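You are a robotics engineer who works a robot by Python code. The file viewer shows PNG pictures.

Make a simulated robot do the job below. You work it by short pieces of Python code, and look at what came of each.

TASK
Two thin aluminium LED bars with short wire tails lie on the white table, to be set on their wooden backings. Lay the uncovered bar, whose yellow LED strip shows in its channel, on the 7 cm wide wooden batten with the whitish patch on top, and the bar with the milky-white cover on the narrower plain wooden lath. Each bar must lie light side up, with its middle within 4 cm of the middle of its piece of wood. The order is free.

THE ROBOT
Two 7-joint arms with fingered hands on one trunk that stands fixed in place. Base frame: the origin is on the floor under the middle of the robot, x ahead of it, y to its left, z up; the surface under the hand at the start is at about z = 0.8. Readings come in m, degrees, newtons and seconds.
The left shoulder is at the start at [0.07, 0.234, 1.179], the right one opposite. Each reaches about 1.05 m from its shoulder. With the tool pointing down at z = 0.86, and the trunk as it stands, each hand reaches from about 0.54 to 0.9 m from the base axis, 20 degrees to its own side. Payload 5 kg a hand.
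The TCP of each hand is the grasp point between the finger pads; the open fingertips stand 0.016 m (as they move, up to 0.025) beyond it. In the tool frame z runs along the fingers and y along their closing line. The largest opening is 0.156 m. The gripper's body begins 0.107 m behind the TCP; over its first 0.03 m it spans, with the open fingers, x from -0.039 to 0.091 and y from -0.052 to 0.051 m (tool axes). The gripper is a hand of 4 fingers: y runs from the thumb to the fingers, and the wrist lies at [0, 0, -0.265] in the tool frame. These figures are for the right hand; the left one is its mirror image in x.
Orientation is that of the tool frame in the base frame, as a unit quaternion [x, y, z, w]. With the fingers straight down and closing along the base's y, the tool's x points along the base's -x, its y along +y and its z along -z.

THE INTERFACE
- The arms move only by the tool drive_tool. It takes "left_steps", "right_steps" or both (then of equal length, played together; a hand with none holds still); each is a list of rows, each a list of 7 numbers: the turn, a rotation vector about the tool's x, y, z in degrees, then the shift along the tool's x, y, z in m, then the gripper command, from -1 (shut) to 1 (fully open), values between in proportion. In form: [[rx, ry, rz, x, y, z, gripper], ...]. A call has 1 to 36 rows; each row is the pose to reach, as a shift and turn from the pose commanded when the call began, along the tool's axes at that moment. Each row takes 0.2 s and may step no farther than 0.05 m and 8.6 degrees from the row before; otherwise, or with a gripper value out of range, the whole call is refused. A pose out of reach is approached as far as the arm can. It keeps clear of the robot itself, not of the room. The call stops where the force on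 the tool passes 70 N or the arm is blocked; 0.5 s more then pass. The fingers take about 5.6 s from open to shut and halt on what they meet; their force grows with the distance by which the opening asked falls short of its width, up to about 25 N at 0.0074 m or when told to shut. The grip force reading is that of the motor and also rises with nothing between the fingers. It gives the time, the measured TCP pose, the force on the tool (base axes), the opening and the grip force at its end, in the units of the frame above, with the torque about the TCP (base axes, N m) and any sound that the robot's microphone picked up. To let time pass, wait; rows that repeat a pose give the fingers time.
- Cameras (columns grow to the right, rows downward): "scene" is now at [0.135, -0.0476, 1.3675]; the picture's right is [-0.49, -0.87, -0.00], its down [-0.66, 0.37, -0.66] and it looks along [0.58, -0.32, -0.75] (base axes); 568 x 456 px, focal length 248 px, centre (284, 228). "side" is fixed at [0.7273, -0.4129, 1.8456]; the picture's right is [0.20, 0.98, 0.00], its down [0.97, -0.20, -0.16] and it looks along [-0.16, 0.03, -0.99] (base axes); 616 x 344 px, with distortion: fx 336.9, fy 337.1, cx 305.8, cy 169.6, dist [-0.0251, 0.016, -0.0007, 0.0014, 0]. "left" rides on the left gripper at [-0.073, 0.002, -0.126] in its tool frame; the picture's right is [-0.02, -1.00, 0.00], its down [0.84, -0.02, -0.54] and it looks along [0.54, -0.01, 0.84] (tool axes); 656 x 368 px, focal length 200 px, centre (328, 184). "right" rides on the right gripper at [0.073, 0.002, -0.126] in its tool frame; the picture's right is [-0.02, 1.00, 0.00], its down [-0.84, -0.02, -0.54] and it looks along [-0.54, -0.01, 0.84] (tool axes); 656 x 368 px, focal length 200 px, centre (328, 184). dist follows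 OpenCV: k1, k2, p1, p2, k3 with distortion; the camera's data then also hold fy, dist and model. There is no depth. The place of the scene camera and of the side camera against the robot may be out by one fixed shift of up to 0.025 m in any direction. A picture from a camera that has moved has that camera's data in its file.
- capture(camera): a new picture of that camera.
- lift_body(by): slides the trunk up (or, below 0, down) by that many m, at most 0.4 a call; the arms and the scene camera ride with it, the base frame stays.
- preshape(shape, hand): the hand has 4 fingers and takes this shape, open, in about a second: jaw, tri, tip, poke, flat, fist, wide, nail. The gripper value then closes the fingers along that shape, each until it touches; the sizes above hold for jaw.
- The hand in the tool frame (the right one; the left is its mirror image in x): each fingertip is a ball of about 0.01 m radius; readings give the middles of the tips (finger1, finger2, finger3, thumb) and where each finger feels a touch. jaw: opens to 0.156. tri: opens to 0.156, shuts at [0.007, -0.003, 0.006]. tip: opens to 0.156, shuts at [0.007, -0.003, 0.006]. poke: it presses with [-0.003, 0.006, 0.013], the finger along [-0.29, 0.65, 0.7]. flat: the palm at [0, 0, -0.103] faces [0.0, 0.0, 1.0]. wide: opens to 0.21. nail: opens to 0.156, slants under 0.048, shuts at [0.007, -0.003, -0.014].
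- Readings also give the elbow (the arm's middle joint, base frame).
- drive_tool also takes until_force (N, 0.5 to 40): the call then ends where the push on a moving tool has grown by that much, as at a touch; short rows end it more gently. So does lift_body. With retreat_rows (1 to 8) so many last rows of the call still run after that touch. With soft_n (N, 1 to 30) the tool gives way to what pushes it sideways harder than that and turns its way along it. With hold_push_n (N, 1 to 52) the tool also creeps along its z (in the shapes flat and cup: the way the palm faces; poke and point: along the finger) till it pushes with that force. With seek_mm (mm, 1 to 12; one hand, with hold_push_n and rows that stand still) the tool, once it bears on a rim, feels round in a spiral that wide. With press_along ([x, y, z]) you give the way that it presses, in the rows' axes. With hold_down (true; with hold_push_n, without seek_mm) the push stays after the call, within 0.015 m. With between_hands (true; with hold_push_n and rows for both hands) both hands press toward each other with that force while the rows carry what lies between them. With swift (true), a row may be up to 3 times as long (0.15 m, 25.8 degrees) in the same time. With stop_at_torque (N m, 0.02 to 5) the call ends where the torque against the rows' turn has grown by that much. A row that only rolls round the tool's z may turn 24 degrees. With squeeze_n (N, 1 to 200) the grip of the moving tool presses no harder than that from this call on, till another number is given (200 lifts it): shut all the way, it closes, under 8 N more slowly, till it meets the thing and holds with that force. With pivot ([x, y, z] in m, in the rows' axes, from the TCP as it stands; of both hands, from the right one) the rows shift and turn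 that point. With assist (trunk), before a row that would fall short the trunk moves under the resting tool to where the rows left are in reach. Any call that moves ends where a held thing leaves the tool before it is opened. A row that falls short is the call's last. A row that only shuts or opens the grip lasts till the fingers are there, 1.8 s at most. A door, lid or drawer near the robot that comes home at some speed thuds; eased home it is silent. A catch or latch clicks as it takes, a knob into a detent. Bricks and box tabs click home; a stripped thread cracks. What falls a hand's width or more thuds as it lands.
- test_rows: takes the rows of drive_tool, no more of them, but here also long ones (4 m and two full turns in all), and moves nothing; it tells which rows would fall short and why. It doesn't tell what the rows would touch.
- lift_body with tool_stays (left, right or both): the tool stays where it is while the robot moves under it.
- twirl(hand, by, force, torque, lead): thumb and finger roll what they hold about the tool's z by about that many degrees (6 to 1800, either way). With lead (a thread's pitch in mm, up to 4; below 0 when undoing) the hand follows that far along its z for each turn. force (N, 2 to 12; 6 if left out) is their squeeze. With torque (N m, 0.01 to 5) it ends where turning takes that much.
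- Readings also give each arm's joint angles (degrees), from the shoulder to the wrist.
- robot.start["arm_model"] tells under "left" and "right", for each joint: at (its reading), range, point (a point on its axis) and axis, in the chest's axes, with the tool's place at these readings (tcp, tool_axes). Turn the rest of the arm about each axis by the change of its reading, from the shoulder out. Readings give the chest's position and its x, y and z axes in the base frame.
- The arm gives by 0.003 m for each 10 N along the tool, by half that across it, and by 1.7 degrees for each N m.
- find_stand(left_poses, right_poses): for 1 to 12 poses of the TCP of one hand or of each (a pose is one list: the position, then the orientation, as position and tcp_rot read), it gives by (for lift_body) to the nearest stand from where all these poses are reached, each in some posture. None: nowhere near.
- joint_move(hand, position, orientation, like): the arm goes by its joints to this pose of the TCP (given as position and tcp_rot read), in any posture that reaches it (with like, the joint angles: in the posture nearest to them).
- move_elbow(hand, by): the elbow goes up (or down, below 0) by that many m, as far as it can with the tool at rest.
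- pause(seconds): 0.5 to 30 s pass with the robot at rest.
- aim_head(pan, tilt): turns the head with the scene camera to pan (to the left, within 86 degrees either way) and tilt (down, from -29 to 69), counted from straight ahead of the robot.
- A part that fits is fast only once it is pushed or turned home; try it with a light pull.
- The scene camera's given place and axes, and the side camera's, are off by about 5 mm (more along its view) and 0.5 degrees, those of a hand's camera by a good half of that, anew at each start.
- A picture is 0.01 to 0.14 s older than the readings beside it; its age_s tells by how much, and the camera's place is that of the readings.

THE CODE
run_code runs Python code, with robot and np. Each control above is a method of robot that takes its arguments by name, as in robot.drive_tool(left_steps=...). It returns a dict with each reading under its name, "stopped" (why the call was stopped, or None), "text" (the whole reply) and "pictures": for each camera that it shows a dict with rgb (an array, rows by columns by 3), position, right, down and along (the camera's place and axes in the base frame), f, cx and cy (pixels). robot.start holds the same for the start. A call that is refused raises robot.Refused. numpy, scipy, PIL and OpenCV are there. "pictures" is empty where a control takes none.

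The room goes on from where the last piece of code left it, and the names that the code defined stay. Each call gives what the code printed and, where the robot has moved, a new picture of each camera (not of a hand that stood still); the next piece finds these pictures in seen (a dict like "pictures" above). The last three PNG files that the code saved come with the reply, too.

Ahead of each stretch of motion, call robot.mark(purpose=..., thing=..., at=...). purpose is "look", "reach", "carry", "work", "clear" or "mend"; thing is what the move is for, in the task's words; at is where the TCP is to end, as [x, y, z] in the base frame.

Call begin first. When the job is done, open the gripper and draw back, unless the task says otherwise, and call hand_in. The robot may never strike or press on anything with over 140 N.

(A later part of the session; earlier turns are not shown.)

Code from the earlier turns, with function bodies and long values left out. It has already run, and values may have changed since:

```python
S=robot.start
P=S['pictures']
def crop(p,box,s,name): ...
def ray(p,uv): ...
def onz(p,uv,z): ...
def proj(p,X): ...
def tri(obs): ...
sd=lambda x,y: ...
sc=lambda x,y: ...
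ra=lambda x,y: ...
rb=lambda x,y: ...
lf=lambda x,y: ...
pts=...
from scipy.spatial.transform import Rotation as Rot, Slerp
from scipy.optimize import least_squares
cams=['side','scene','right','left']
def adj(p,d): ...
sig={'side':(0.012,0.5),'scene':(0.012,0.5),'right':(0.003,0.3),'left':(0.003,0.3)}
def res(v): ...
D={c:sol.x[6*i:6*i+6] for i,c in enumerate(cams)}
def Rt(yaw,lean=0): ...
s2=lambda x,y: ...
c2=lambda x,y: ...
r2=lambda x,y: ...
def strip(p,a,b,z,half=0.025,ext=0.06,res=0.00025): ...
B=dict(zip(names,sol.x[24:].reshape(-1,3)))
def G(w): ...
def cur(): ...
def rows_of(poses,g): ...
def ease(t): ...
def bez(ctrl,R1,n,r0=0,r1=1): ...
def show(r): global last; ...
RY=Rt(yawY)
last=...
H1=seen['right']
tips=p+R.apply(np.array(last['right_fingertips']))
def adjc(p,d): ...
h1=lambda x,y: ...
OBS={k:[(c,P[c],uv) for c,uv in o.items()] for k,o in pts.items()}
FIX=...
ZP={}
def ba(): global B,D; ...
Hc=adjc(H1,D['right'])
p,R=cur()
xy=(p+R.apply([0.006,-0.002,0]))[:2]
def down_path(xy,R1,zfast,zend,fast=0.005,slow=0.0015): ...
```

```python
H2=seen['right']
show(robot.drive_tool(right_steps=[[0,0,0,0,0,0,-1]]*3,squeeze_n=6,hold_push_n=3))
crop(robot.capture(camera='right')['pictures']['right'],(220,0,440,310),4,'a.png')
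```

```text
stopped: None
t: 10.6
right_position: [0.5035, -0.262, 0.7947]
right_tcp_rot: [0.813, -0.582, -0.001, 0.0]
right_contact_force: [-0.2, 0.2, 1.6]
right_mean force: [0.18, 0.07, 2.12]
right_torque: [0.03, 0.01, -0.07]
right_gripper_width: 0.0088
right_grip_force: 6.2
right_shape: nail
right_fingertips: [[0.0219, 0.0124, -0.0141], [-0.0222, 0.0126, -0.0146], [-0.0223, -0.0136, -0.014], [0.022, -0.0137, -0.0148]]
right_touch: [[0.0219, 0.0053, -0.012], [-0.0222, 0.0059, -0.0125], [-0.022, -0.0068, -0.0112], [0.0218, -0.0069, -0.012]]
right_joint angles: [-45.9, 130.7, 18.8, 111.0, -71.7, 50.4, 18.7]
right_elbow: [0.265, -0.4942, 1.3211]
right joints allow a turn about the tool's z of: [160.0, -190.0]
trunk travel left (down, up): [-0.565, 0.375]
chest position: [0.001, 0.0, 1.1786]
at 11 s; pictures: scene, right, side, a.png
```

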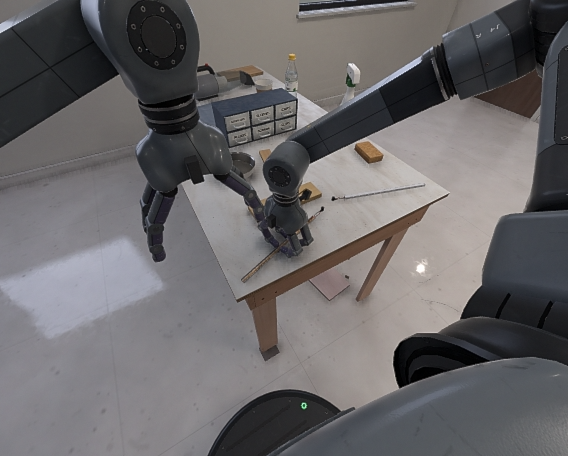

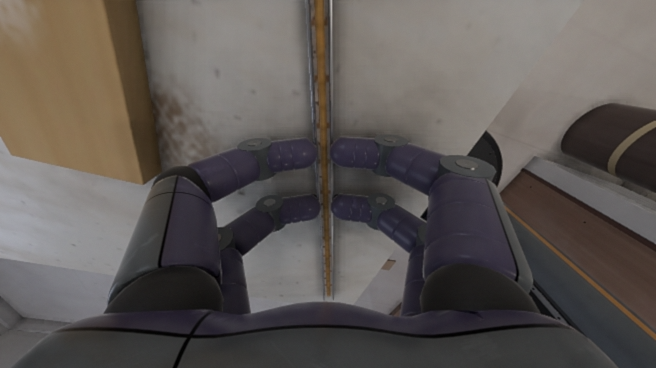

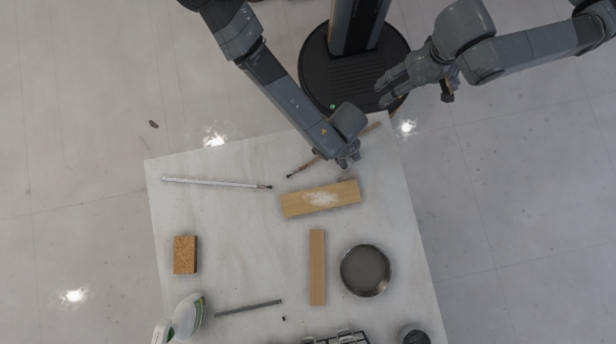

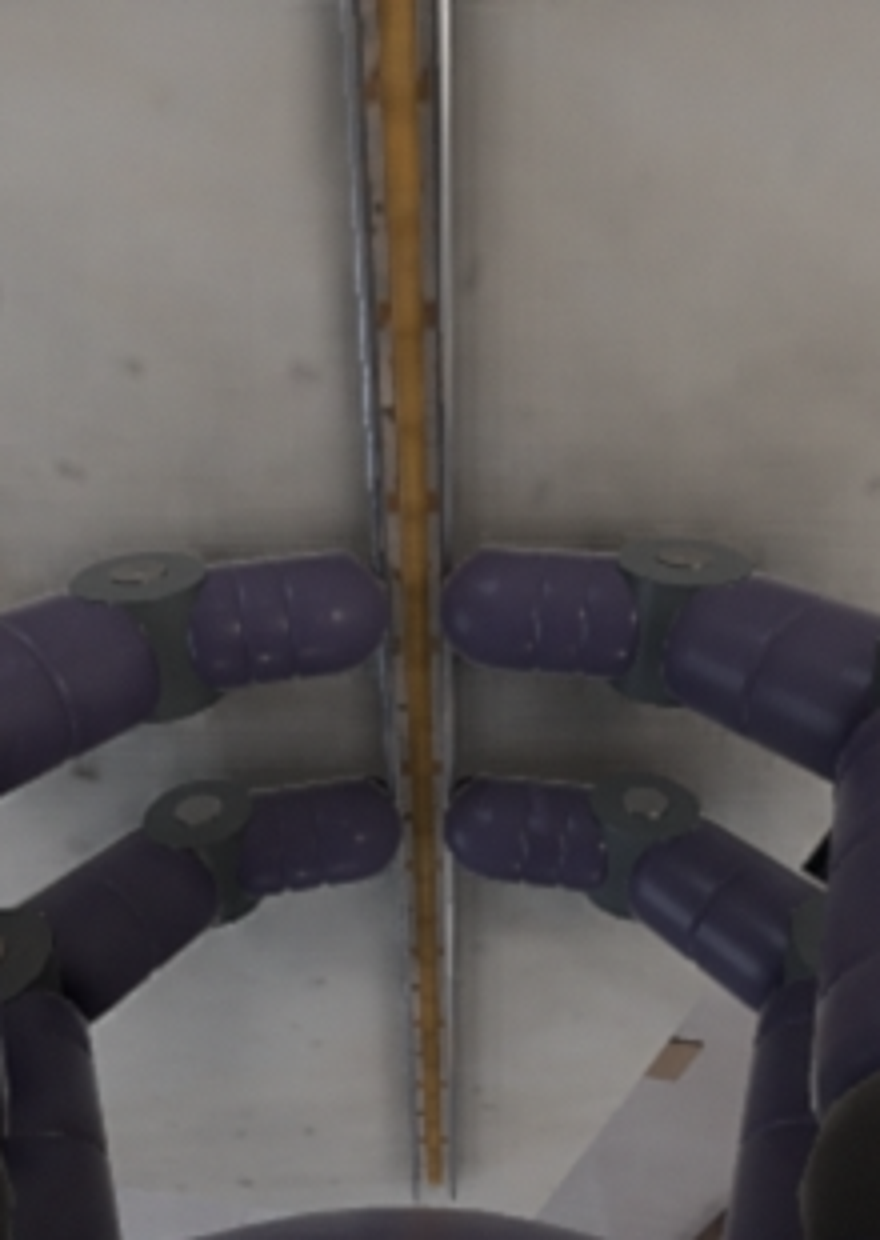

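```python
batC=np.mean([B[k] for k in('bat_nr','bat_fr','bat_nl','bat_fl')],0);print(batC)
ub=(B['bat_nr']+B['bat_fr']-B['bat_nl']-B['bat_fl']);ub[2]=0;ub/=np.linalg.norm(ub);yawB=np.degrees(np.arctan2(ub[1],ub[0]));print(yawB)
placeY=batC+0.002*ub
robot.mark(purpose='carry',thing='uncovered LED bar',at=[float(placeY[0]),float(placeY[1]),0.812])
show(robot.drive_tool(right_steps=[[0,0,0,0,0,-z,-1] for z in (0.004,0.012,0.02,0.028,0.036)]))
crop(robot.capture(camera='right')['pictures']['right'],(220,0,440,310),4,'a.png')
```

```text
[ 0.6511 -0.3497  0.8174]
-89.63345182410443
stopped: None
t: 12.1
right_position: [0.5026, -0.2621, 0.8308]
right_tcp_rot: [0.813, -0.582, 0.001, 0.0]
right_contact_force: [-1.3, -0.8, -1.1]
right_torque: [0.0, -0.01, 0.03]
right_gripper_width: 0.008
right_grip_force: 6.0
right_shape: nail
right_fingertips: [[0.0217, 0.0123, -0.0145], [-0.022, 0.0118, -0.0136], [-0.0223, -0.0136, -0.014], [0.0221, -0.0143, -0.0137]]
right_touch: [[0.0172, 0.0046, -0.0061], [-0.0265, 0.0047, -0.006], [-0.019, -0.0073, -0.0068], [0.026, -0.0069, -0.0056]]
right_joint angles: [-40.7, 129.1, 18.4, 112.6, -70.3, 54.3, 17.6]
right_elbow: [0.2447, -0.5018, 1.3341]
right joints allow a turn about the tool's z of: [160.0, -190.0]
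trunk travel left (down, up): [-0.565, 0.375]
chest position: [0.001, -0.0001, 1.1786]
at 12 s; pictures: scene, right, side, a.png
```

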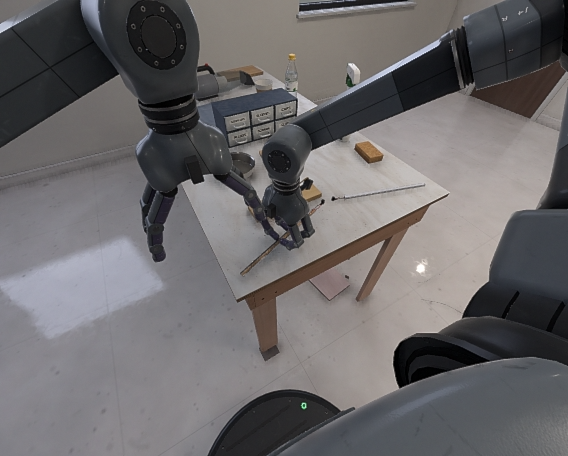

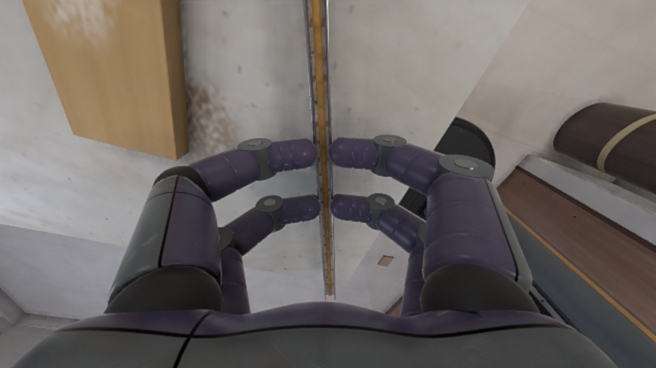

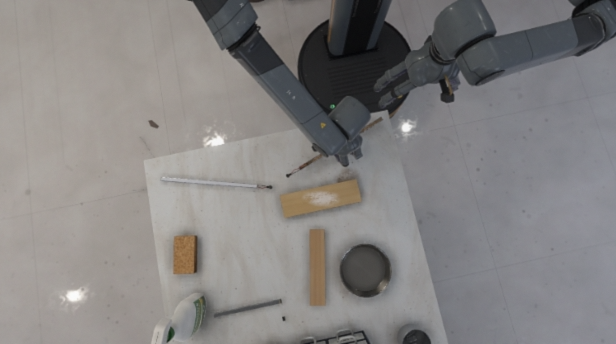

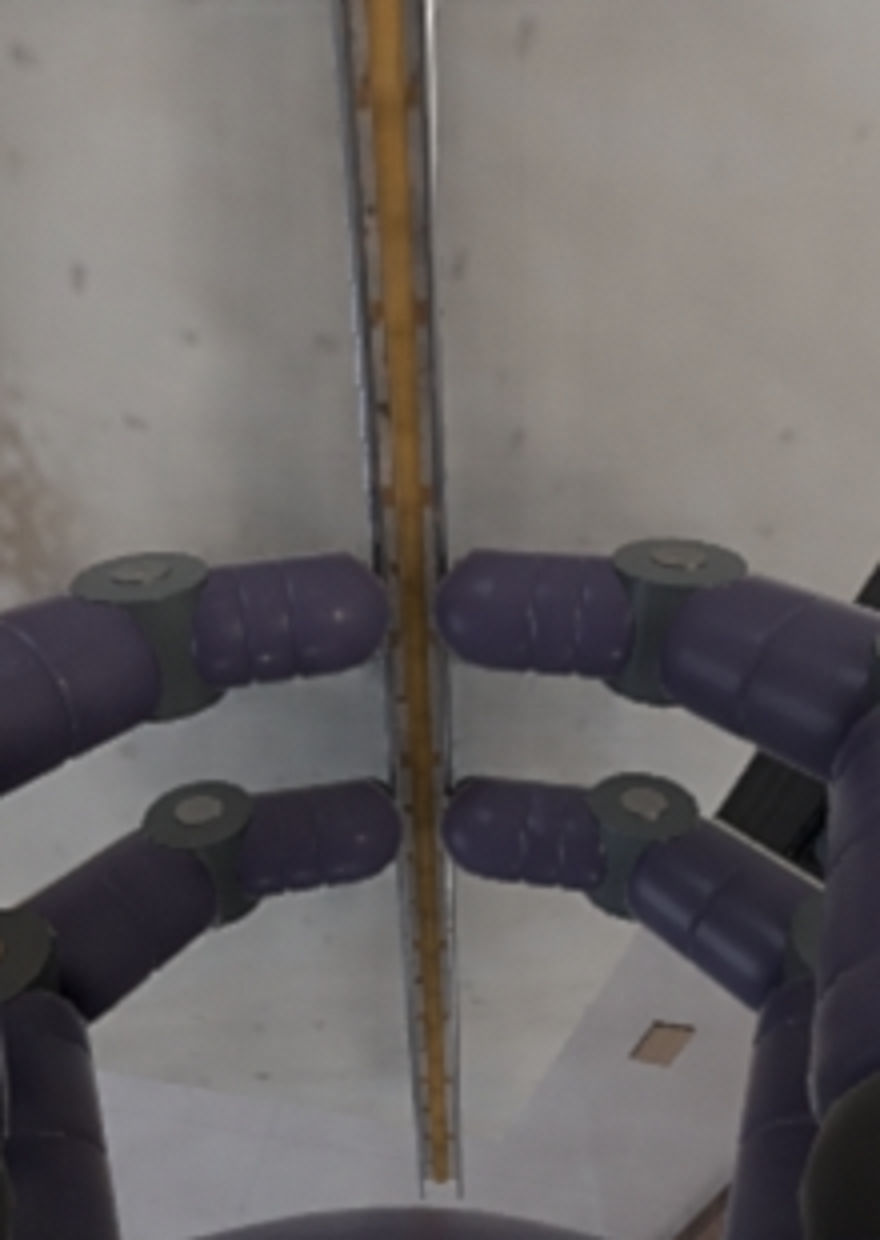

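```python
RB=Rt(yawB-0.8);p,R=cur()
e=np.r_[placeY[:2],0.823]
path=bez([p+[0.015,-0.01,0.02],e+[0,0,0.03],e],RB,13,0,0.9)
show(robot.drive_tool(right_steps=rows_of(path,-1)))
if last['stopped'] is None and last['right_gripper_width']>0.006:
    path=[(np.r_[placeY[:2],z],RB) for z in [0.820,0.8175]+list(np.arange(0.816,0.806,-0.0012))]
    show(robot.drive_tool(right_steps=rows_of(path,-1),until_force=2))
```

```text
stopped: None
t: 15.2
right_position: [0.6506, -0.3525, 0.8224]
right_tcp_rot: [-0.706, 0.708, 0.001, -0.001]
right_contact_force: [-0.3, -0.4, -0.6]
right_torque: [-0.01, 0.0, 0.0]
right_gripper_width: 0.008
right_grip_force: 5.8
right_shape: nail
right_fingertips: [[0.0224, 0.0128, -0.0153], [-0.0218, 0.0123, -0.0149], [-0.0223, -0.0136, -0.014], [0.0221, -0.0143, -0.0137]]
right_touch: [[0.0174, 0.0048, -0.0057], [-0.0262, 0.0048, -0.0064], [-0.0193, -0.0078, -0.0066], [0.0263, -0.0067, -0.0073]]
right_joint angles: [-56.2, 135.5, 23.7, 81.4, -54.9, 57.6, 12.3]
right_elbow: [0.3037, -0.4723, 1.2947]
right joints allow a turn about the tool's z of: [160.0, -190.0]
trunk travel left (down, up): [-0.565, 0.375]
chest position: [0.0011, -0.0001, 1.1786]
stopped: stopped in row 5 (right hand): the force on the tool changed by as much as was asked; the commanded pose now lies on the row's line, as far along as the tool got
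t: 16.6
right_position: [0.6526, -0.3512, 0.8165]
right_tcp_rot: [-0.702, 0.712, -0.002, 0.0]
right_contact_force: [0.0, 0.8, 0.1]
right_torque: [-0.03, 0.02, -0.03]
right_gripper_width: 0.0083
right_grip_force: 6.1
right_shape: nail
right_fingertips: [[0.0224, 0.0128, -0.0153], [-0.0222, 0.012, -0.0141], [-0.0222, -0.013, -0.0142], [0.0223, -0.0136, -0.0148]]
right_touch: [[0.0189, 0.0056, -0.0062], [-0.0248, 0.0049, -0.0059], [-0.0196, -0.0081, -0.0056], [0.0252, -0.0068, -0.0071]]
right_joint angles: [-56.6, 135.9, 23.5, 81.5, -55.2, 56.6, 13.3]
right_elbow: [0.3056, -0.4701, 1.3]
right joints allow a turn about the tool's z of: [160.0, -190.0]
trunk travel left (down, up): [-0.565, 0.375]
chest position: [0.001, 0.0, 1.1786]
stopped in row 5 (right hand): the force on the tool changed by as much as was asked; the commanded pose now lies on the row's line, as far along as the tool got
at 17 s; pictures: scene, right, side
```

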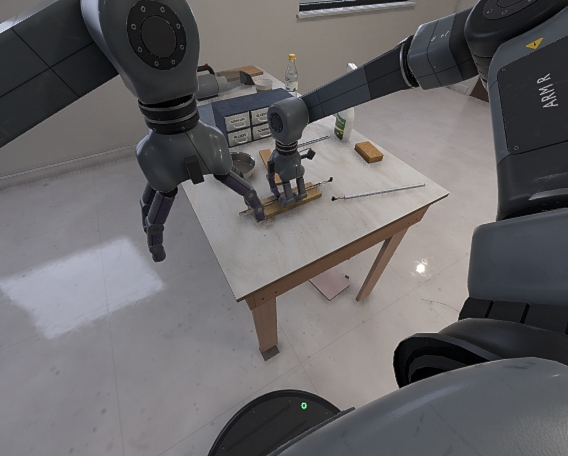

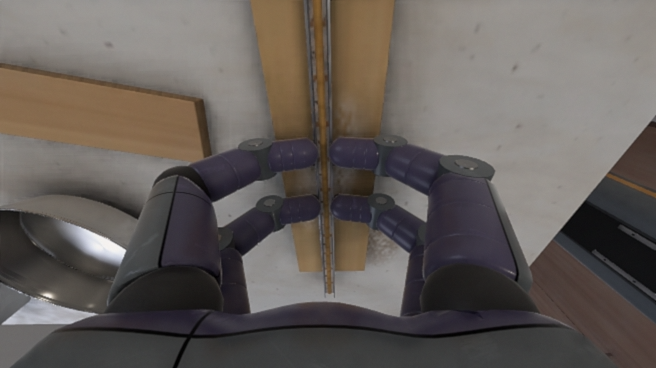

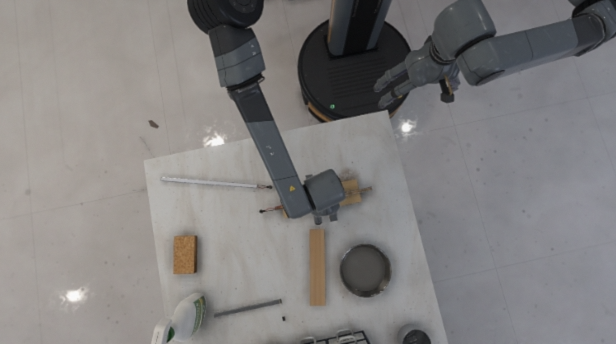

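```python
H3=seen['right'];crop(H3,(230,130,430,310),7,'a.png')
Hc=adjc(H1,D['right'])
bot=onz(Hc,(1108/6,877/6),0.799);o,d=ray(Hc,(1030/6,927/6));s=(bot-o)[:2]@d[:2]/(d[:2]@d[:2]);print(bot,o+s*d)
H3c=adjc(H3,D['right'])
print(tri([(Hc,(1030/6,927/6)),(H3c,(364.5,271))]),tri([(Hc,(400/6,770/6)),(H3c,(299.5,272))]))
for z in (0.815,0.817,0.819,0.821):
    print(z,np.linalg.norm(onz(H3c,(251.5,5),z)-onz(H3c,(395,5),z)),np.linalg.norm(onz(H3c,(364.5,271),z)-onz(H3c,(299.5,272),z)))
print(H3['rgb'][5,246:257],H3['rgb'][5,390:400])
```

```text
[ 0.6163 -0.2291  0.799 ] [ 0.6164 -0.2291  0.816 ]
(array([ 0.6135, -0.232 ,  0.8194]), array([0.0006, 0.0006])) (array([ 0.6826, -0.2316,  0.8191]), array([0.0006, 0.0006]))
0.815 0.07152536936533264 0.07116042290927575
0.817 0.07044117714730222 0.07008176260406408
0.819 0.06935698492927181 0.06900310229885227
0.821 0.06827279271124129 0.06792444199364048
[[114 110 109]
 [112 108 107]
 [113 108 107]
 [110 103  99]
 [116 104  93]
 [125 106  85]
 [131 107  78]
 [133 107  74]
 [133 106  74]
 [135 108  76]
 [135 108  75]] [[129 101  71]
 [128 101  71]
 [127 102  73]
 [119  98  74]
 [102  88  72]
 [102  94  84]
 [102  97  90]
 [103  98  92]
 [105 100  94]
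 [107 101  96]]
at 17 s; pictures: a.png
```

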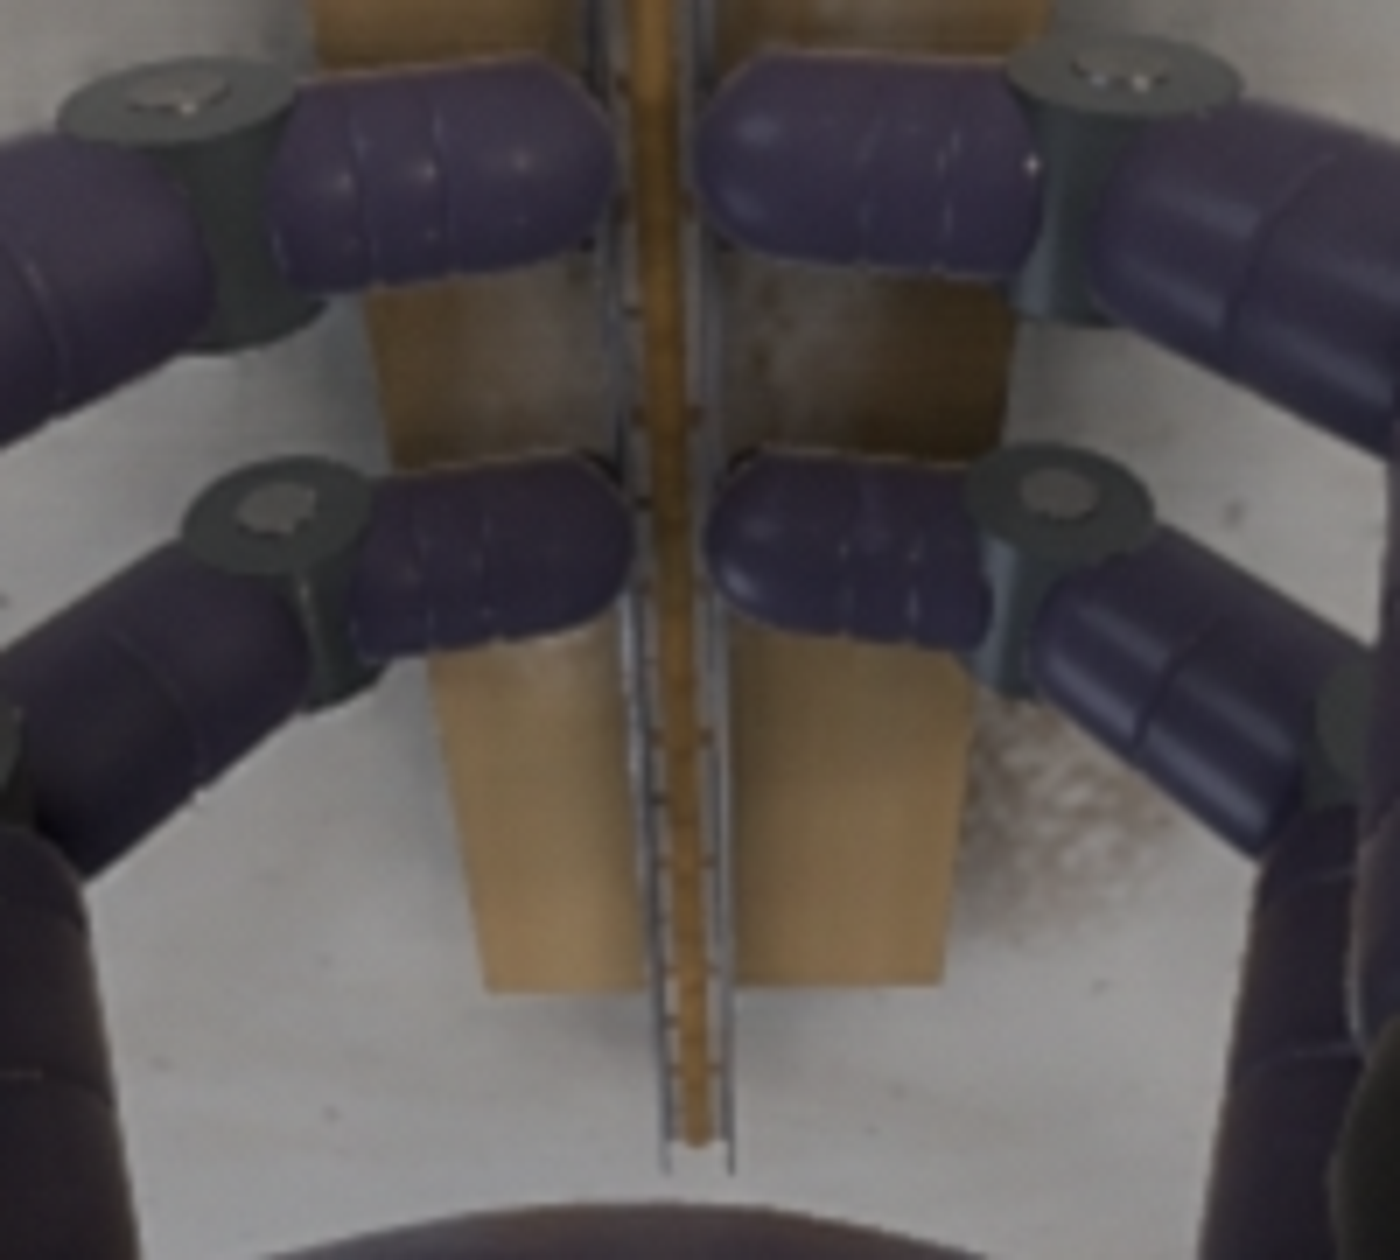

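```python
show(robot.drive_tool(right_steps=[[0,0,0,0,0,float(z),-1] for z in np.arange(0.001,0.0075,0.001)],until_force=3))
```

```text
stopped: stopped in row 4 (right hand): the force on the tool changed by as much as was asked; the commanded pose now lies on the row's line, as far along as the tool got
t: 17.9
right_position: [0.6526, -0.3512, 0.8164]
right_tcp_rot: [-0.702, 0.712, -0.002, 0.001]
right_contact_force: [-0.6, 0.0, 0.5]
right_torque: [0.02, 0.0, -0.04]
right_gripper_width: 0.0084
right_grip_force: 5.9
right_shape: nail
right_fingertips: [[0.0224, 0.0128, -0.0153], [-0.0222, 0.012, -0.0141], [-0.0224, -0.0141, -0.0138], [0.0223, -0.0136, -0.0148]]
right_touch: [[0.019, 0.0053, -0.0073], [-0.0256, 0.0049, -0.0062], [-0.0192, -0.0068, -0.0059], [0.0267, -0.0072, -0.0069]]
right_joint angles: [-56.6, 135.9, 23.5, 81.5, -55.1, 56.5, 13.3]
right_elbow: [0.3056, -0.4701, 1.3]
right joints allow a turn about the tool's z of: [160.0, -190.0]
trunk travel left (down, up): [-0.565, 0.375]
chest position: [0.0009, -0.0001, 1.1786]
stopped in row 4 (right hand): the force on the tool changed by as much as was asked; the commanded pose now lies on the row's line, as far along as the tool got
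at 18 s; pictures: scene, side
```

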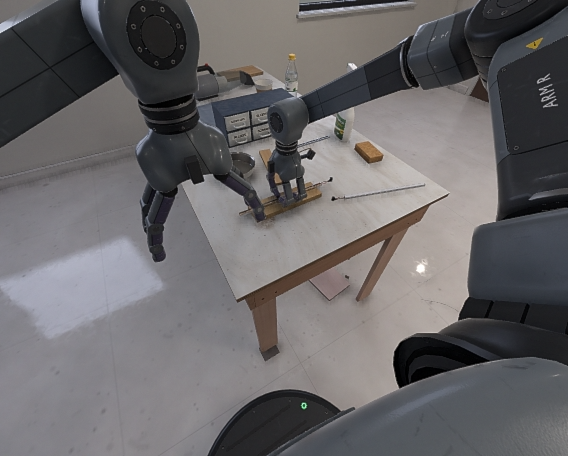

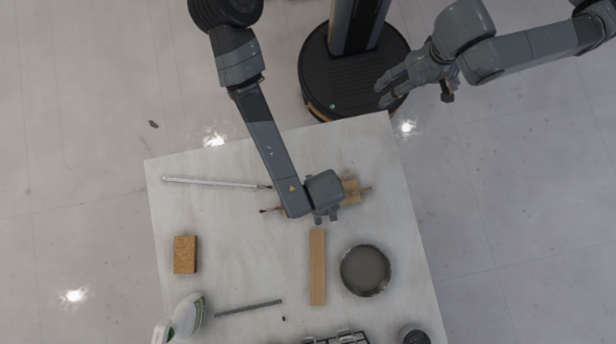

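```python
latC=np.mean([B[k] for k in('lath_nr','lath_nl','lath_fr','lath_fl')],0)
ul=B['lath_fr']+B['lath_fl']-B['lath_nr']-B['lath_nl'];ul[2]=0;ul/=np.linalg.norm(ul);yawL=np.degrees(np.arctan2(ul[1],ul[0]))
uW=B['W_wire']-B['W_far'];uW[2]=0;LW=np.linalg.norm(uW);uW/=LW;midW=(B['W_wire']+B['W_far'])/2;yawW=np.degrees(np.arctan2(uW[1],uW[0]))
print(latC,yawL,midW,yawW,LW)
for d in (0.015,0.025,0.035,0.045):
  for lean in (0,-2,-4):
    gW=midW-d*uW;pl=latC-(d+0.002)*ul
    poses=[(np.r_[cur()[0][:2],0.87],cur()[1]),(np.r_[gW[:2],0.84],Rt(yawW+180)),(np.r_[gW[:2],0.795],Rt(yawW+180)),(np.r_[gW[:2],0.86],Rt(yawW+180)),
           (np.r_[(pl-0.03*ul)[:2],0.86],Rt(yawL+180,lean)),(np.r_[pl[:2],0.808],Rt(yawL+180,lean))]
    print(d,lean,pl[:2],robot.test_rows(right_steps=rows_of(poses,-1))['text'].split('\n')[0][:330],robot.find_stand(right_poses=[list(poses[-1][0])+list(poses[-1][1].as_quat())])['text'])
```

```text
[ 0.8471 -0.4016  0.8112] -11.440480329837339 [ 0.5316 -0.6785  0.8069] 73.97585053517483 0.3032327372326815
0.015 0 [ 0.8305 -0.3982] right hand would fall short: row 5, 6 (row 5: joint 1, 2 at its end (1 is at the shoulder); short by 0.062 m and 13.0 degrees; another posture of the arm reaches the last pose; with assist the robot looks for a place from which the rows are in reach) by: None
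0.015 -2 [ 0.8305 -0.3982] right hand would fall short: row 5, 6 (row 5: joint 1, 2 at its end (1 is at the shoulder); short by 0.049 m and 11.0 degrees; another posture of the arm reaches the last pose; with assist the robot looks for a place from which the rows are in reach) by: None
0.015 -4 [ 0.8305 -0.3982] right hand would fall short: row 5, 6 (row 5: joint 1, 2 at its end (1 is at the shoulder); short by 0.036 m and 7.0 degrees; another posture of the arm reaches the last pose; with assist the robot looks for a place from which the rows are in reach) by: None
0.025 0 [ 0.8207 -0.3962] right hand would fall short: row 5, 6 (row 5: joint 1, 2 at its end (1 is at the shoulder); short by 0.048 m and 10.0 degrees; another posture of the arm reaches the last pose; with assist the robot looks for a place from which the rows are in reach) by: None
0.025 -2 [ 0.8207 -0.3962] right hand would fall short: row 5, 6 (row 5: joint 1, 2 at its end (1 is at the shoulder); short by 0.036 m and 7.0 degrees; another posture of the arm reaches the last pose; with assist the robot looks for a place from which the rows are in reach) by: None
0.025 -4 [ 0.8207 -0.3962] right hand would fall short: row 5, 6 (row 5: joint 1, 2 at its end (1 is at the shoulder); short by 0.022 m and 4.0 degrees; another posture of the arm reaches the last pose; with assist the robot looks for a place from which the rows are in reach) by: None
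0.035 0 [ 0.8109 -0.3942] right hand would fall short: row 5, 6 (row 5: joint 1, 2 at its end (1 is at the shoulder); short by 0.033 m and 6.0 degrees; another posture of the arm reaches the last pose; with assist the robot looks for a place from which the rows are in reach) by: None
0.035 -2 [ 0.8109 -0.3942] right hand would fall short: row 5, 6 (row 5: joint 1, 2 at its end (1 is at the shoulder); short by 0.02 m and 4.0 degrees; another posture of the arm reaches the last pose; with assist the robot looks for a place from which the rows are in reach) by: None
0.035 -4 [ 0.8109 -0.3942] right hand would fall short: row 5, 6 (row 5: joint 1, 2 at its end (1 is at the shoulder); short by 0.007 m and 1.0 degrees; another posture of the arm reaches the last pose; with assist the robot looks for a place from which the rows are in reach) by: -0.1
0.045 0 [ 0.8011 -0.3922] right hand would fall short: row 5, 6 (row 5: joint 1, 2 at its end (1 is at the shoulder); short by 0.019 m and 4.0 degrees; another posture of the arm reaches the last pose; with assist the robot looks for a place from which the rows are in reach) by: None
0.045 -2 [ 0.8011 -0.3922] right hand would fall short: row 5, 6 (row 5: joint 1, 2 at its end (1 is at the shoulder); short by 0.006 m and 1.0 degrees; another posture of the arm reaches the last pose; with assist the robot looks for a place from which the rows are in reach) by: -0.1
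0.045 -4 [ 0.8011 -0.3922] right hand would fall short: row 6 (row 6: joint 1, 2 at its end (1 is at the shoulder); short by 0.054 m and 0.0 degrees; another posture of the arm reaches the last pose; with assist the robot looks for a place from which the rows are in reach) by: -0.1
at 18 s; pictures: scene, side
```

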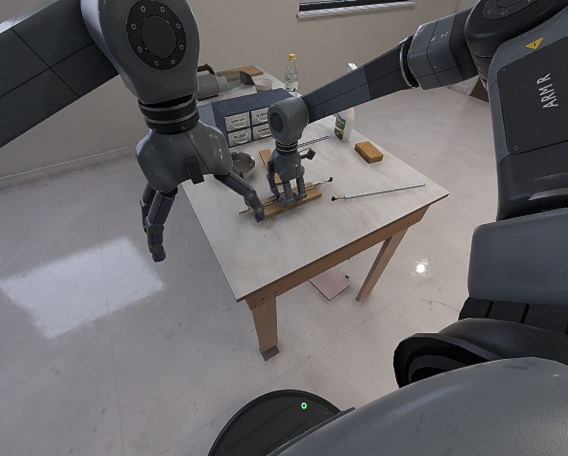

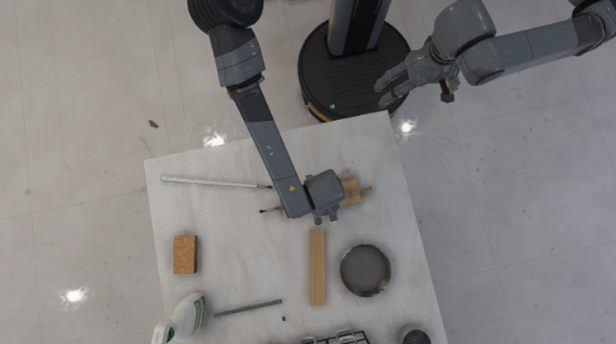

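```python
AM=S['arm_model']['right'];AT=np.array(AM['at']);RG=np.array(AM['range']);PT=np.array(AM['point']);AX=np.array(AM['axis']);AX/=np.linalg.norm(AX,axis=1)[:,None]
def fk(q,cz=1.1786):
    Rm=np.eye(3);t=np.array([0.001,0,cz]);J=[]
    for i in range(7):
        J.append(Rm@PT[i]+t)
        Ri=Rot.from_rotvec(AX[i]*np.radians(q[i]-AT[i])).as_matrix()
        t=t+Rm@(PT[i]-Ri@PT[i]);Rm=Rm@Ri
    return Rm@np.array(AM['tcp'])+t,Rot.from_matrix(Rm@np.array(AM['tool_axes']).T),np.array(J)
print(fk(last['right_joint angles'])[0],last['right_position'])
def ik(p,R,q0,cz=1.1786,fix=None):
    def f(q):
        a,b,_=fk(q,cz);r=list((a-p)*1000)+list((b.inv()*R).as_rotvec(degrees=True)*3)+list(0.002*(q-q0))
        if fix: r.append(q[fix[0]]-fix[1])
        return r
    s=least_squares(f,np.clip(q0,RG[:,0]+1.1,RG[:,1]-1.1),bounds=(RG[:,0]+1,RG[:,1]-1));return s.x,np.linalg.norm(s.fun[:6])
gW=midW-0.035*uW;pl=latC-0.037*ul
np.set_printoptions(precision=3)
for cz in (1.1786,1.09):
  for nm,pp,RR in (('Whov',np.r_[gW[:2],0.88],Rt(yawW+180)),('W',np.r_[gW[:2],0.795],Rt(yawW+180)),('L',np.r_[pl[:2],0.808],Rt(yawL+180))):
    for j3 in (-140,-110,-80,-50,-20,10,40):
        q,e=ik(pp,RR,np.array([60,50,j3,60,-30,70,0.]),cz,(2,j3))
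        print(cz,nm,np.round(q),round(e,1),fk(q,cz)[2][3])
```

```text
[ 0.6537 -0.3507  0.8171] [0.6526, -0.3512, 0.8164]
1.1786 Whov [ 132.   86. -140.   65.  -84.   83.   -7.] 0.0 [ 0.121 -0.583  1.189]
1.1786 Whov [ 104.   87. -110.   65.  -87.   85.   -7.] 0.0 [ 0.12  -0.583  1.18 ]
1.1786 Whov [ 76.  87. -80.  65. -89.  86.  -7.] 0.0 [ 0.119 -0.583  1.173]
1.1786 Whov [ 48.  87. -50.  65. -91.  87.  -7.] 0.0 [ 0.119 -0.583  1.164]
1.1786 Whov [ 23.  84. -20.  65. -97.  90.  -7.] 0.0 [ 0.118 -0.581  1.145]
1.1786 Whov [  14.   69.   10.   66. -120.  103.  -10.] 0.0 [ 0.132 -0.563  1.068]
1.1786 Whov [-48.  94.  40.  65. -84.  83.  -7.] 0.0 [ 0.121 -0.583  1.189]
1.1786 W [ 117.   83. -140.   62.  -76.   72.   -8.] 0.0 [ 0.139 -0.579  1.186]
1.1786 W [  92.   85. -110.   62.  -81.   74.   -8.] 0.0 [ 0.134 -0.58   1.17 ]
1.1786 W [ 65.  85. -80.  62. -85.  76.  -7.] 0.0 [ 0.131 -0.58   1.158]
1.1786 W [ 39.  84. -50.  62. -90.  79.  -7.] 0.0 [ 0.128 -0.58   1.143]
1.1786 W [ 18.  79. -20.  62. -98.  83.  -8.] 0.0 [ 0.124 -0.576  1.114]
1.1786 W [  10.   63.   10.   64. -123.   96.  -12.] 0.0 [ 0.13  -0.55   1.035]
1.1786 W [  20.   39.   37.   70. -163.  110.  -28.] 1.4 [ 0.186 -0.471  0.945]
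1.1786 L [  92.   26. -140.   24.  -43.   74.   92.] 0.0 [ 0.396 -0.369  1.167]
1.1786 L [  86.   28. -110.   22.  -71.   79.   93.] 0.0 [ 0.393 -0.373  1.145]
1.1786 L [ 80.  29. -80.  21. -98.  83.  94.] 0.0 [ 0.391 -0.373  1.126]
1.1786 L [  73.   27.  -50.   23. -125.   88.   93.] 0.0 [ 0.388 -0.37   1.106]
1.1786 L [  67.   23.  -20.   27. -153.   93.   90.] 0.0 [ 0.386 -0.359  1.081]
1.1786 L [  62.   21.   -6.   34. -163.   96.   87.] 7.5 [ 0.376 -0.356  1.052]
1.1786 L [  58.   21.   -0.   40. -163.   96.   86.] 18.6 [ 0.366 -0.359  1.031]
1.09 Whov [ 143.   86. -140.   65.  -88.   94.   -7.] 0.0 [ 0.12  -0.582  1.113]
1.09 Whov [ 116.   87. -110.   65.  -91.   96.   -7.] 0.0 [ 0.12  -0.583  1.102]
1.09 Whov [ 88.  87. -80.  65. -94.  97.  -7.] 0.0 [ 0.121 -0.583  1.094]
1.09 Whov [ 60.  86. -50.  65. -96.  99.  -7.] 0.0 [ 0.123 -0.582  1.085]
1.09 Whov [  36.   83.  -20.   65. -102.  102.   -7.] 0.0 [ 0.126 -0.581  1.065]
1.09 Whov [-15. 100.  10.  65. -79.  89.  -7.] 0.0 [ 0.119 -0.579  1.145]
1.09 Whov [-37.  94.  40.  65. -88.  94.  -7.] 0.0 [ 0.12  -0.582  1.113]
1.09 W [ 132.   86. -140.   65.  -84.   84.   -7.] 0.0 [ 0.12  -0.583  1.101]
1.09 W [ 105.   87. -110.   65.  -87.   85.   -7.] 0.0 [ 0.119 -0.583  1.091]
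1.09 W [ 76.  87. -80.  65. -89.  87.  -6.] 0.0 [ 0.119 -0.583  1.085]
1.09 W [ 49.  87. -50.  65. -91.  88.  -6.] 0.0 [ 0.118 -0.583  1.076]
1.09 W [ 23.  84. -20.  65. -97.  91.  -7.] 0.0 [ 0.118 -0.582  1.058]
1.09 W [  14.   69.   10.   66. -120.  103.  -10.] 0.0 [ 0.132 -0.563  0.98 ]
1.09 W [-48.  94.  40.  65. -84.  84.  -7.] 0.0 [ 0.12  -0.583  1.101]
1.09 L [ 101.   28. -140.   29.  -46.   79.   94.] 0.0 [ 0.389 -0.381  1.129]
1.09 L [  94.   31. -110.   27.  -72.   85.   96.] 0.0 [ 0.388 -0.389  1.1  ]
1.09 L [ 86.  32. -80.  26. -99.  90.  96.] 0.0 [ 0.387 -0.39   1.074]
1.09 L [  78.   29.  -50.   28. -125.   96.   95.] 0.0 [ 0.387 -0.384  1.047]
1.09 L [  71.   24.  -20.   32. -153.  102.   91.] 0.0 [ 0.389 -0.368  1.016]
1.09 L [  66.   22.   -6.   39. -163.  104.   88.] 7.5 [ 0.384 -0.361  0.988]
1.09 L [  63.   22.   -1.   44. -163.  105.   87.] 18.4 [ 0.376 -0.364  0.969]
at 18 s; pictures: none, as the robot has not moved
```

```python
p,R=cur();qn=np.array(last['right_joint angles'])
for z0 in (0.86,):
  qa,e=ik(np.r_[p[:2],z0],R,qn);print(qa,e)
  for j3 in (-50,-80,-105):
    qb,e=ik(np.r_[gW[:2],0.85],Rt(yawW+180),np.array([60,80,j3,60,-80,80,0.]),fix=(2,j3));print('to',qb,e)
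    for s in np.linspace(0,1,11):
        a,b,J=fk(qa+(qb-qa)*s);print('   ',round(s,1),a,b.as_matrix()[:,2],J[3])
```

```text
[-51.7   134.918  23.324  82.875 -55.011  60.554  13.428] 5.6642837357884235e-06
to [ 44.699  86.002 -50.     64.331 -90.293  84.074  -6.69 ] 1.90099157017589e-05
    0.0 [ 0.653 -0.351  0.86 ] [ 0.004 -0.001 -1.   ] [ 0.291 -0.473  1.315]
    0.1 [ 0.655 -0.453  0.908] [ 0.061 -0.08  -0.995] [ 0.25  -0.497  1.331]
    0.2 [ 0.638 -0.543  0.945] [ 0.092 -0.137 -0.986] [ 0.209 -0.518  1.336]
    0.3 [ 0.608 -0.618  0.969] [ 0.104 -0.169 -0.98 ] [ 0.17  -0.536  1.33 ]
    0.4 [ 0.573 -0.677  0.976] [ 0.102 -0.178 -0.979] [ 0.136 -0.552  1.315]
    0.5 [ 0.539 -0.718  0.968] [ 0.092 -0.165 -0.982] [ 0.11  -0.565  1.292]
    0.6 [ 0.512 -0.743  0.948] [ 0.078 -0.135 -0.988] [ 0.092 -0.575  1.265]
    0.7 [ 0.497 -0.752  0.921] [ 0.062 -0.096 -0.993] [ 0.085 -0.581  1.235]
    0.8 [ 0.493 -0.748  0.892] [ 0.043 -0.055 -0.998] [ 0.088 -0.585  1.205]
    0.9 [ 0.502 -0.733  0.867] [ 0.022 -0.02  -1.   ] [ 0.1   -0.585  1.179]
    1.0 [ 0.522 -0.712  0.85 ] [-0.  0. -1.] [ 0.121 -0.582  1.158]
to [ 72.103  86.822 -80.     64.339 -87.454  82.501  -6.719] 1.7777399552853113e-05
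    0.0 [ 0.653 -0.351  0.86 ] [ 0.004 -0.001 -1.   ] [ 0.291 -0.473  1.315]
    0.1 [ 0.652 -0.472  0.918] [ 0.068 -0.1   -0.993] [ 0.243 -0.497  1.338]
    0.2 [ 0.625 -0.576  0.962] [ 0.1   -0.165 -0.981] [ 0.193 -0.519  1.346]
    0.3 [ 0.583 -0.659  0.986] [ 0.108 -0.194 -0.975] [ 0.146 -0.538  1.34 ]
    0.4 [ 0.536 -0.719  0.986] [ 0.104 -0.189 -0.976] [ 0.107 -0.554  1.321]
    0.5 [ 0.497 -0.755  0.967] [ 0.093 -0.158 -0.983] [ 0.08  -0.567  1.293]
    0.6 [ 0.472 -0.77   0.936] [ 0.079 -0.11  -0.991] [ 0.065 -0.577  1.26 ]
    0.7 [ 0.464 -0.768  0.902] [ 0.064 -0.058 -0.996] [ 0.063 -0.583  1.227]
    0.8 [ 0.472 -0.753  0.872] [ 0.045 -0.014 -0.999] [ 0.074 -0.586  1.199]
    0.9 [ 0.493 -0.733  0.853] [ 0.023  0.008 -1.   ] [ 0.094 -0.585  1.178]
    1.0 [ 0.522 -0.712  0.85 ] [ 0.  0. -1.] [ 0.122 -0.582  1.168]
to [  95.322   86.778 -105.      64.358  -85.499   81.423   -6.779] 3.837877027248835e-05
    0.0 [ 0.653 -0.351  0.86 ] [ 0.004 -0.001 -1.   ] [ 0.291 -0.473  1.315]
    0.1 [ 0.649 -0.488  0.926] [ 0.075 -0.116 -0.99 ] [ 0.236 -0.498  1.344]
    0.2 [ 0.612 -0.604  0.975] [ 0.106 -0.184 -0.977] [ 0.178 -0.521  1.353]
    0.3 [ 0.558 -0.692  0.996] [ 0.112 -0.205 -0.972] [ 0.125 -0.54   1.344]
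    0.4 [ 0.503 -0.75   0.987] [ 0.106 -0.184 -0.977] [ 0.082 -0.557  1.32 ]
    0.5 [ 0.461 -0.778  0.956] [ 0.096 -0.133 -0.986] [ 0.055 -0.569  1.286]
    0.6 [ 0.441 -0.782  0.915] [ 0.085 -0.068 -0.994] [ 0.044 -0.578  1.248]
    0.7 [ 0.442 -0.769  0.876] [ 0.069 -0.006 -0.998] [ 0.049 -0.584  1.213]
    0.8 [ 0.461 -0.747  0.848] [ 0.048  0.034 -0.998] [ 0.067 -0.586  1.187]
    0.9 [ 0.49  -0.726  0.839] [ 0.023  0.038 -0.999] [ 0.093 -0.585  1.174]
    1.0 [ 0.522 -0.712  0.85 ] [-0.  0. -1.] [ 0.123 -0.582  1.175]
at 18 s; pictures: none, as the robot has not moved
```

```python
np.set_printoptions(precision=4)
p,R=cur()
robot.mark(purpose='clear',thing='uncovered LED bar',at=[float(p[0]),float(p[1]),0.856])
g=G(0.024)
show(robot.drive_tool(right_steps=[[0,0,0,0,0,-z,g] for z in (0,0.004,0.013,0.026,0.04)]))
dW=0.033;gW=midW-dW*uW;RW=Rt(yawW+180)
if last['stopped'] is None and last['right_gripper_width']>0.02:
    robot.mark(purpose='reach',thing='LED bar with the milky-white cover',at=[float(gW[0]),float(gW[1]),0.795])
    show(robot.joint_move(hand='right',position=[float(gW[0]),float(gW[1]),0.845],orientation=[float(v) for v in RW.as_quat()],like=[72,86.5,-80,64,-87,82,-7]))
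```

```text
stopped: None
t: 20.2
right_position: [0.6512, -0.3517, 0.856]
right_tcp_rot: [-0.702, 0.712, -0.002, 0.001]
right_contact_force: [-0.1, -0.2, -0.3]
right_torque: [0.03, -0.01, 0.01]
right_gripper_width: 0.0219
right_grip_force: 0.0
right_shape: nail
right_fingertips: [[0.022, 0.021, -0.014], [-0.022, 0.0206, -0.0138], [-0.0231, -0.021, -0.0144], [0.0218, -0.0219, -0.0141]]
right_joint angles: [-51.8, 135.1, 22.9, 83.0, -54.9, 60.0, 13.3]
right_elbow: [0.2892, -0.472, 1.3144]
right joints allow a turn about the tool's z of: [160.0, -190.0]
trunk travel left (down, up): [-0.565, 0.375]
chest position: [0.001, 0.0, 1.1786]
stopped: None
t: 27.1
right_position: [0.5232, -0.71, 0.8452]
right_tcp_rot: [-0.601, 0.799, 0.0, 0.002]
right_contact_force: [0.5, 0.7, 0.1]
right_torque: [-0.01, 0.01, 0.01]
right_gripper_width: 0.0219
right_grip_force: 0.1
right_shape: nail
right_fingertips: [[0.022, 0.021, -0.014], [-0.022, 0.0206, -0.0138], [-0.0231, -0.021, -0.0144], [0.0218, -0.0219, -0.0141]]
right_joint angles: [66.4, 86.5, -74.4, 64.3, -87.6, 82.1, -6.4]
right_elbow: [0.1243, -0.5824, 1.1673]
trunk travel left (down, up): [-0.565, 0.375]
chest position: [0.0012, -0.0003, 1.1784]
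at 27 s; pictures: scene, right, side
```

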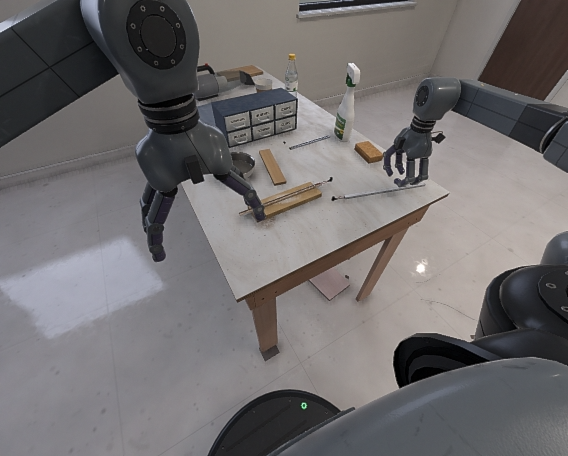

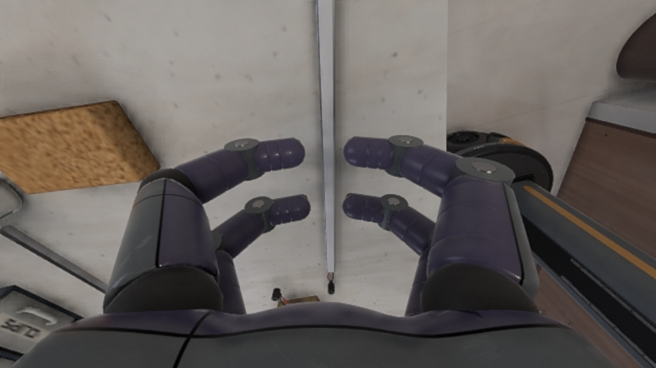

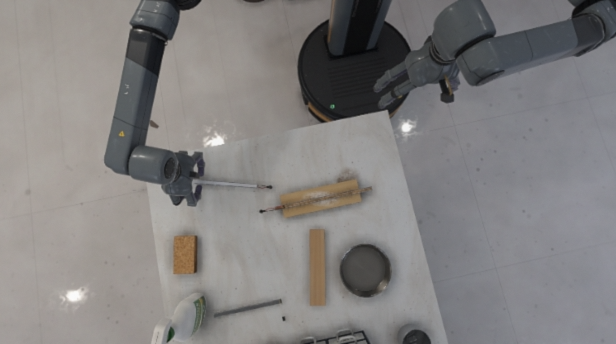

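```python
H4=seen['right'];crop(H4,(240,0,420,310),5,'a.png');crop(seen['side'],(240,160,400,240),9,'b.png')
p,R=cur();Hc=adjc(H4,D['right'])
print((proj(Hc,np.array([B['W_wire'],np.r_[gW[:2],0.807],np.r_[(gW-0.09*uW)[:2],0.807]]))-[240,0])*5)
for v in (5,80,150,230,268): print(v,H4['rgb'][v,312:340,2])
pl=latC-(dW+0.002)*ul
poses=[(np.r_[gW[:2],0.795],RW),(np.r_[gW[:2],0.86],RW),(np.r_[(pl-0.03*ul)[:2],0.86],Rt(yawL+181)),(np.r_[pl[:2],0.808],Rt(yawL+181))]
print(robot.test_rows(right_steps=rows_of(poses,-1))['text'])
```

```text
[[ 451.7113 1366.3106]
 [ 434.4246  757.7791]
 [ 416.3254  123.0872]]
5 [110 102  97 107 128 114 152 161 156 156 157 156 156 156 156 155 156 156 156 153 134 123 110  92  96  97  98 100]
80 [129 127 122 117 116 115 111  87 101 152 155 153 155 155 153 152 152 152 150 152 143  99  74  83  91  91  90  94]
150 [114 114 112 109 106 102  97  94  94  86  80 108 127 129 129 128 127 128 127 128 126 109  83  77  80  83  83  79]
230 [134 135 134 134 132 131 128 124 119 114 111 109 111 130 148 147 144 144 143 142 142 131  94  88  97 100 103 104]
268 [135 135 135 135 137 137 135 135 134 132 129 126 127 130 131 134 151 153 153 151 154 147 103 102 115 117 117 119]
every row is in reach
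right fingertips at the last pose, as now bent (base frame): [[0.794, -0.37, 0.82], [0.837, -0.378, 0.82], [0.829, -0.419, 0.82], [0.786, -0.412, 0.82]]
at 27 s; pictures: scene, side, a.png, b.png
```

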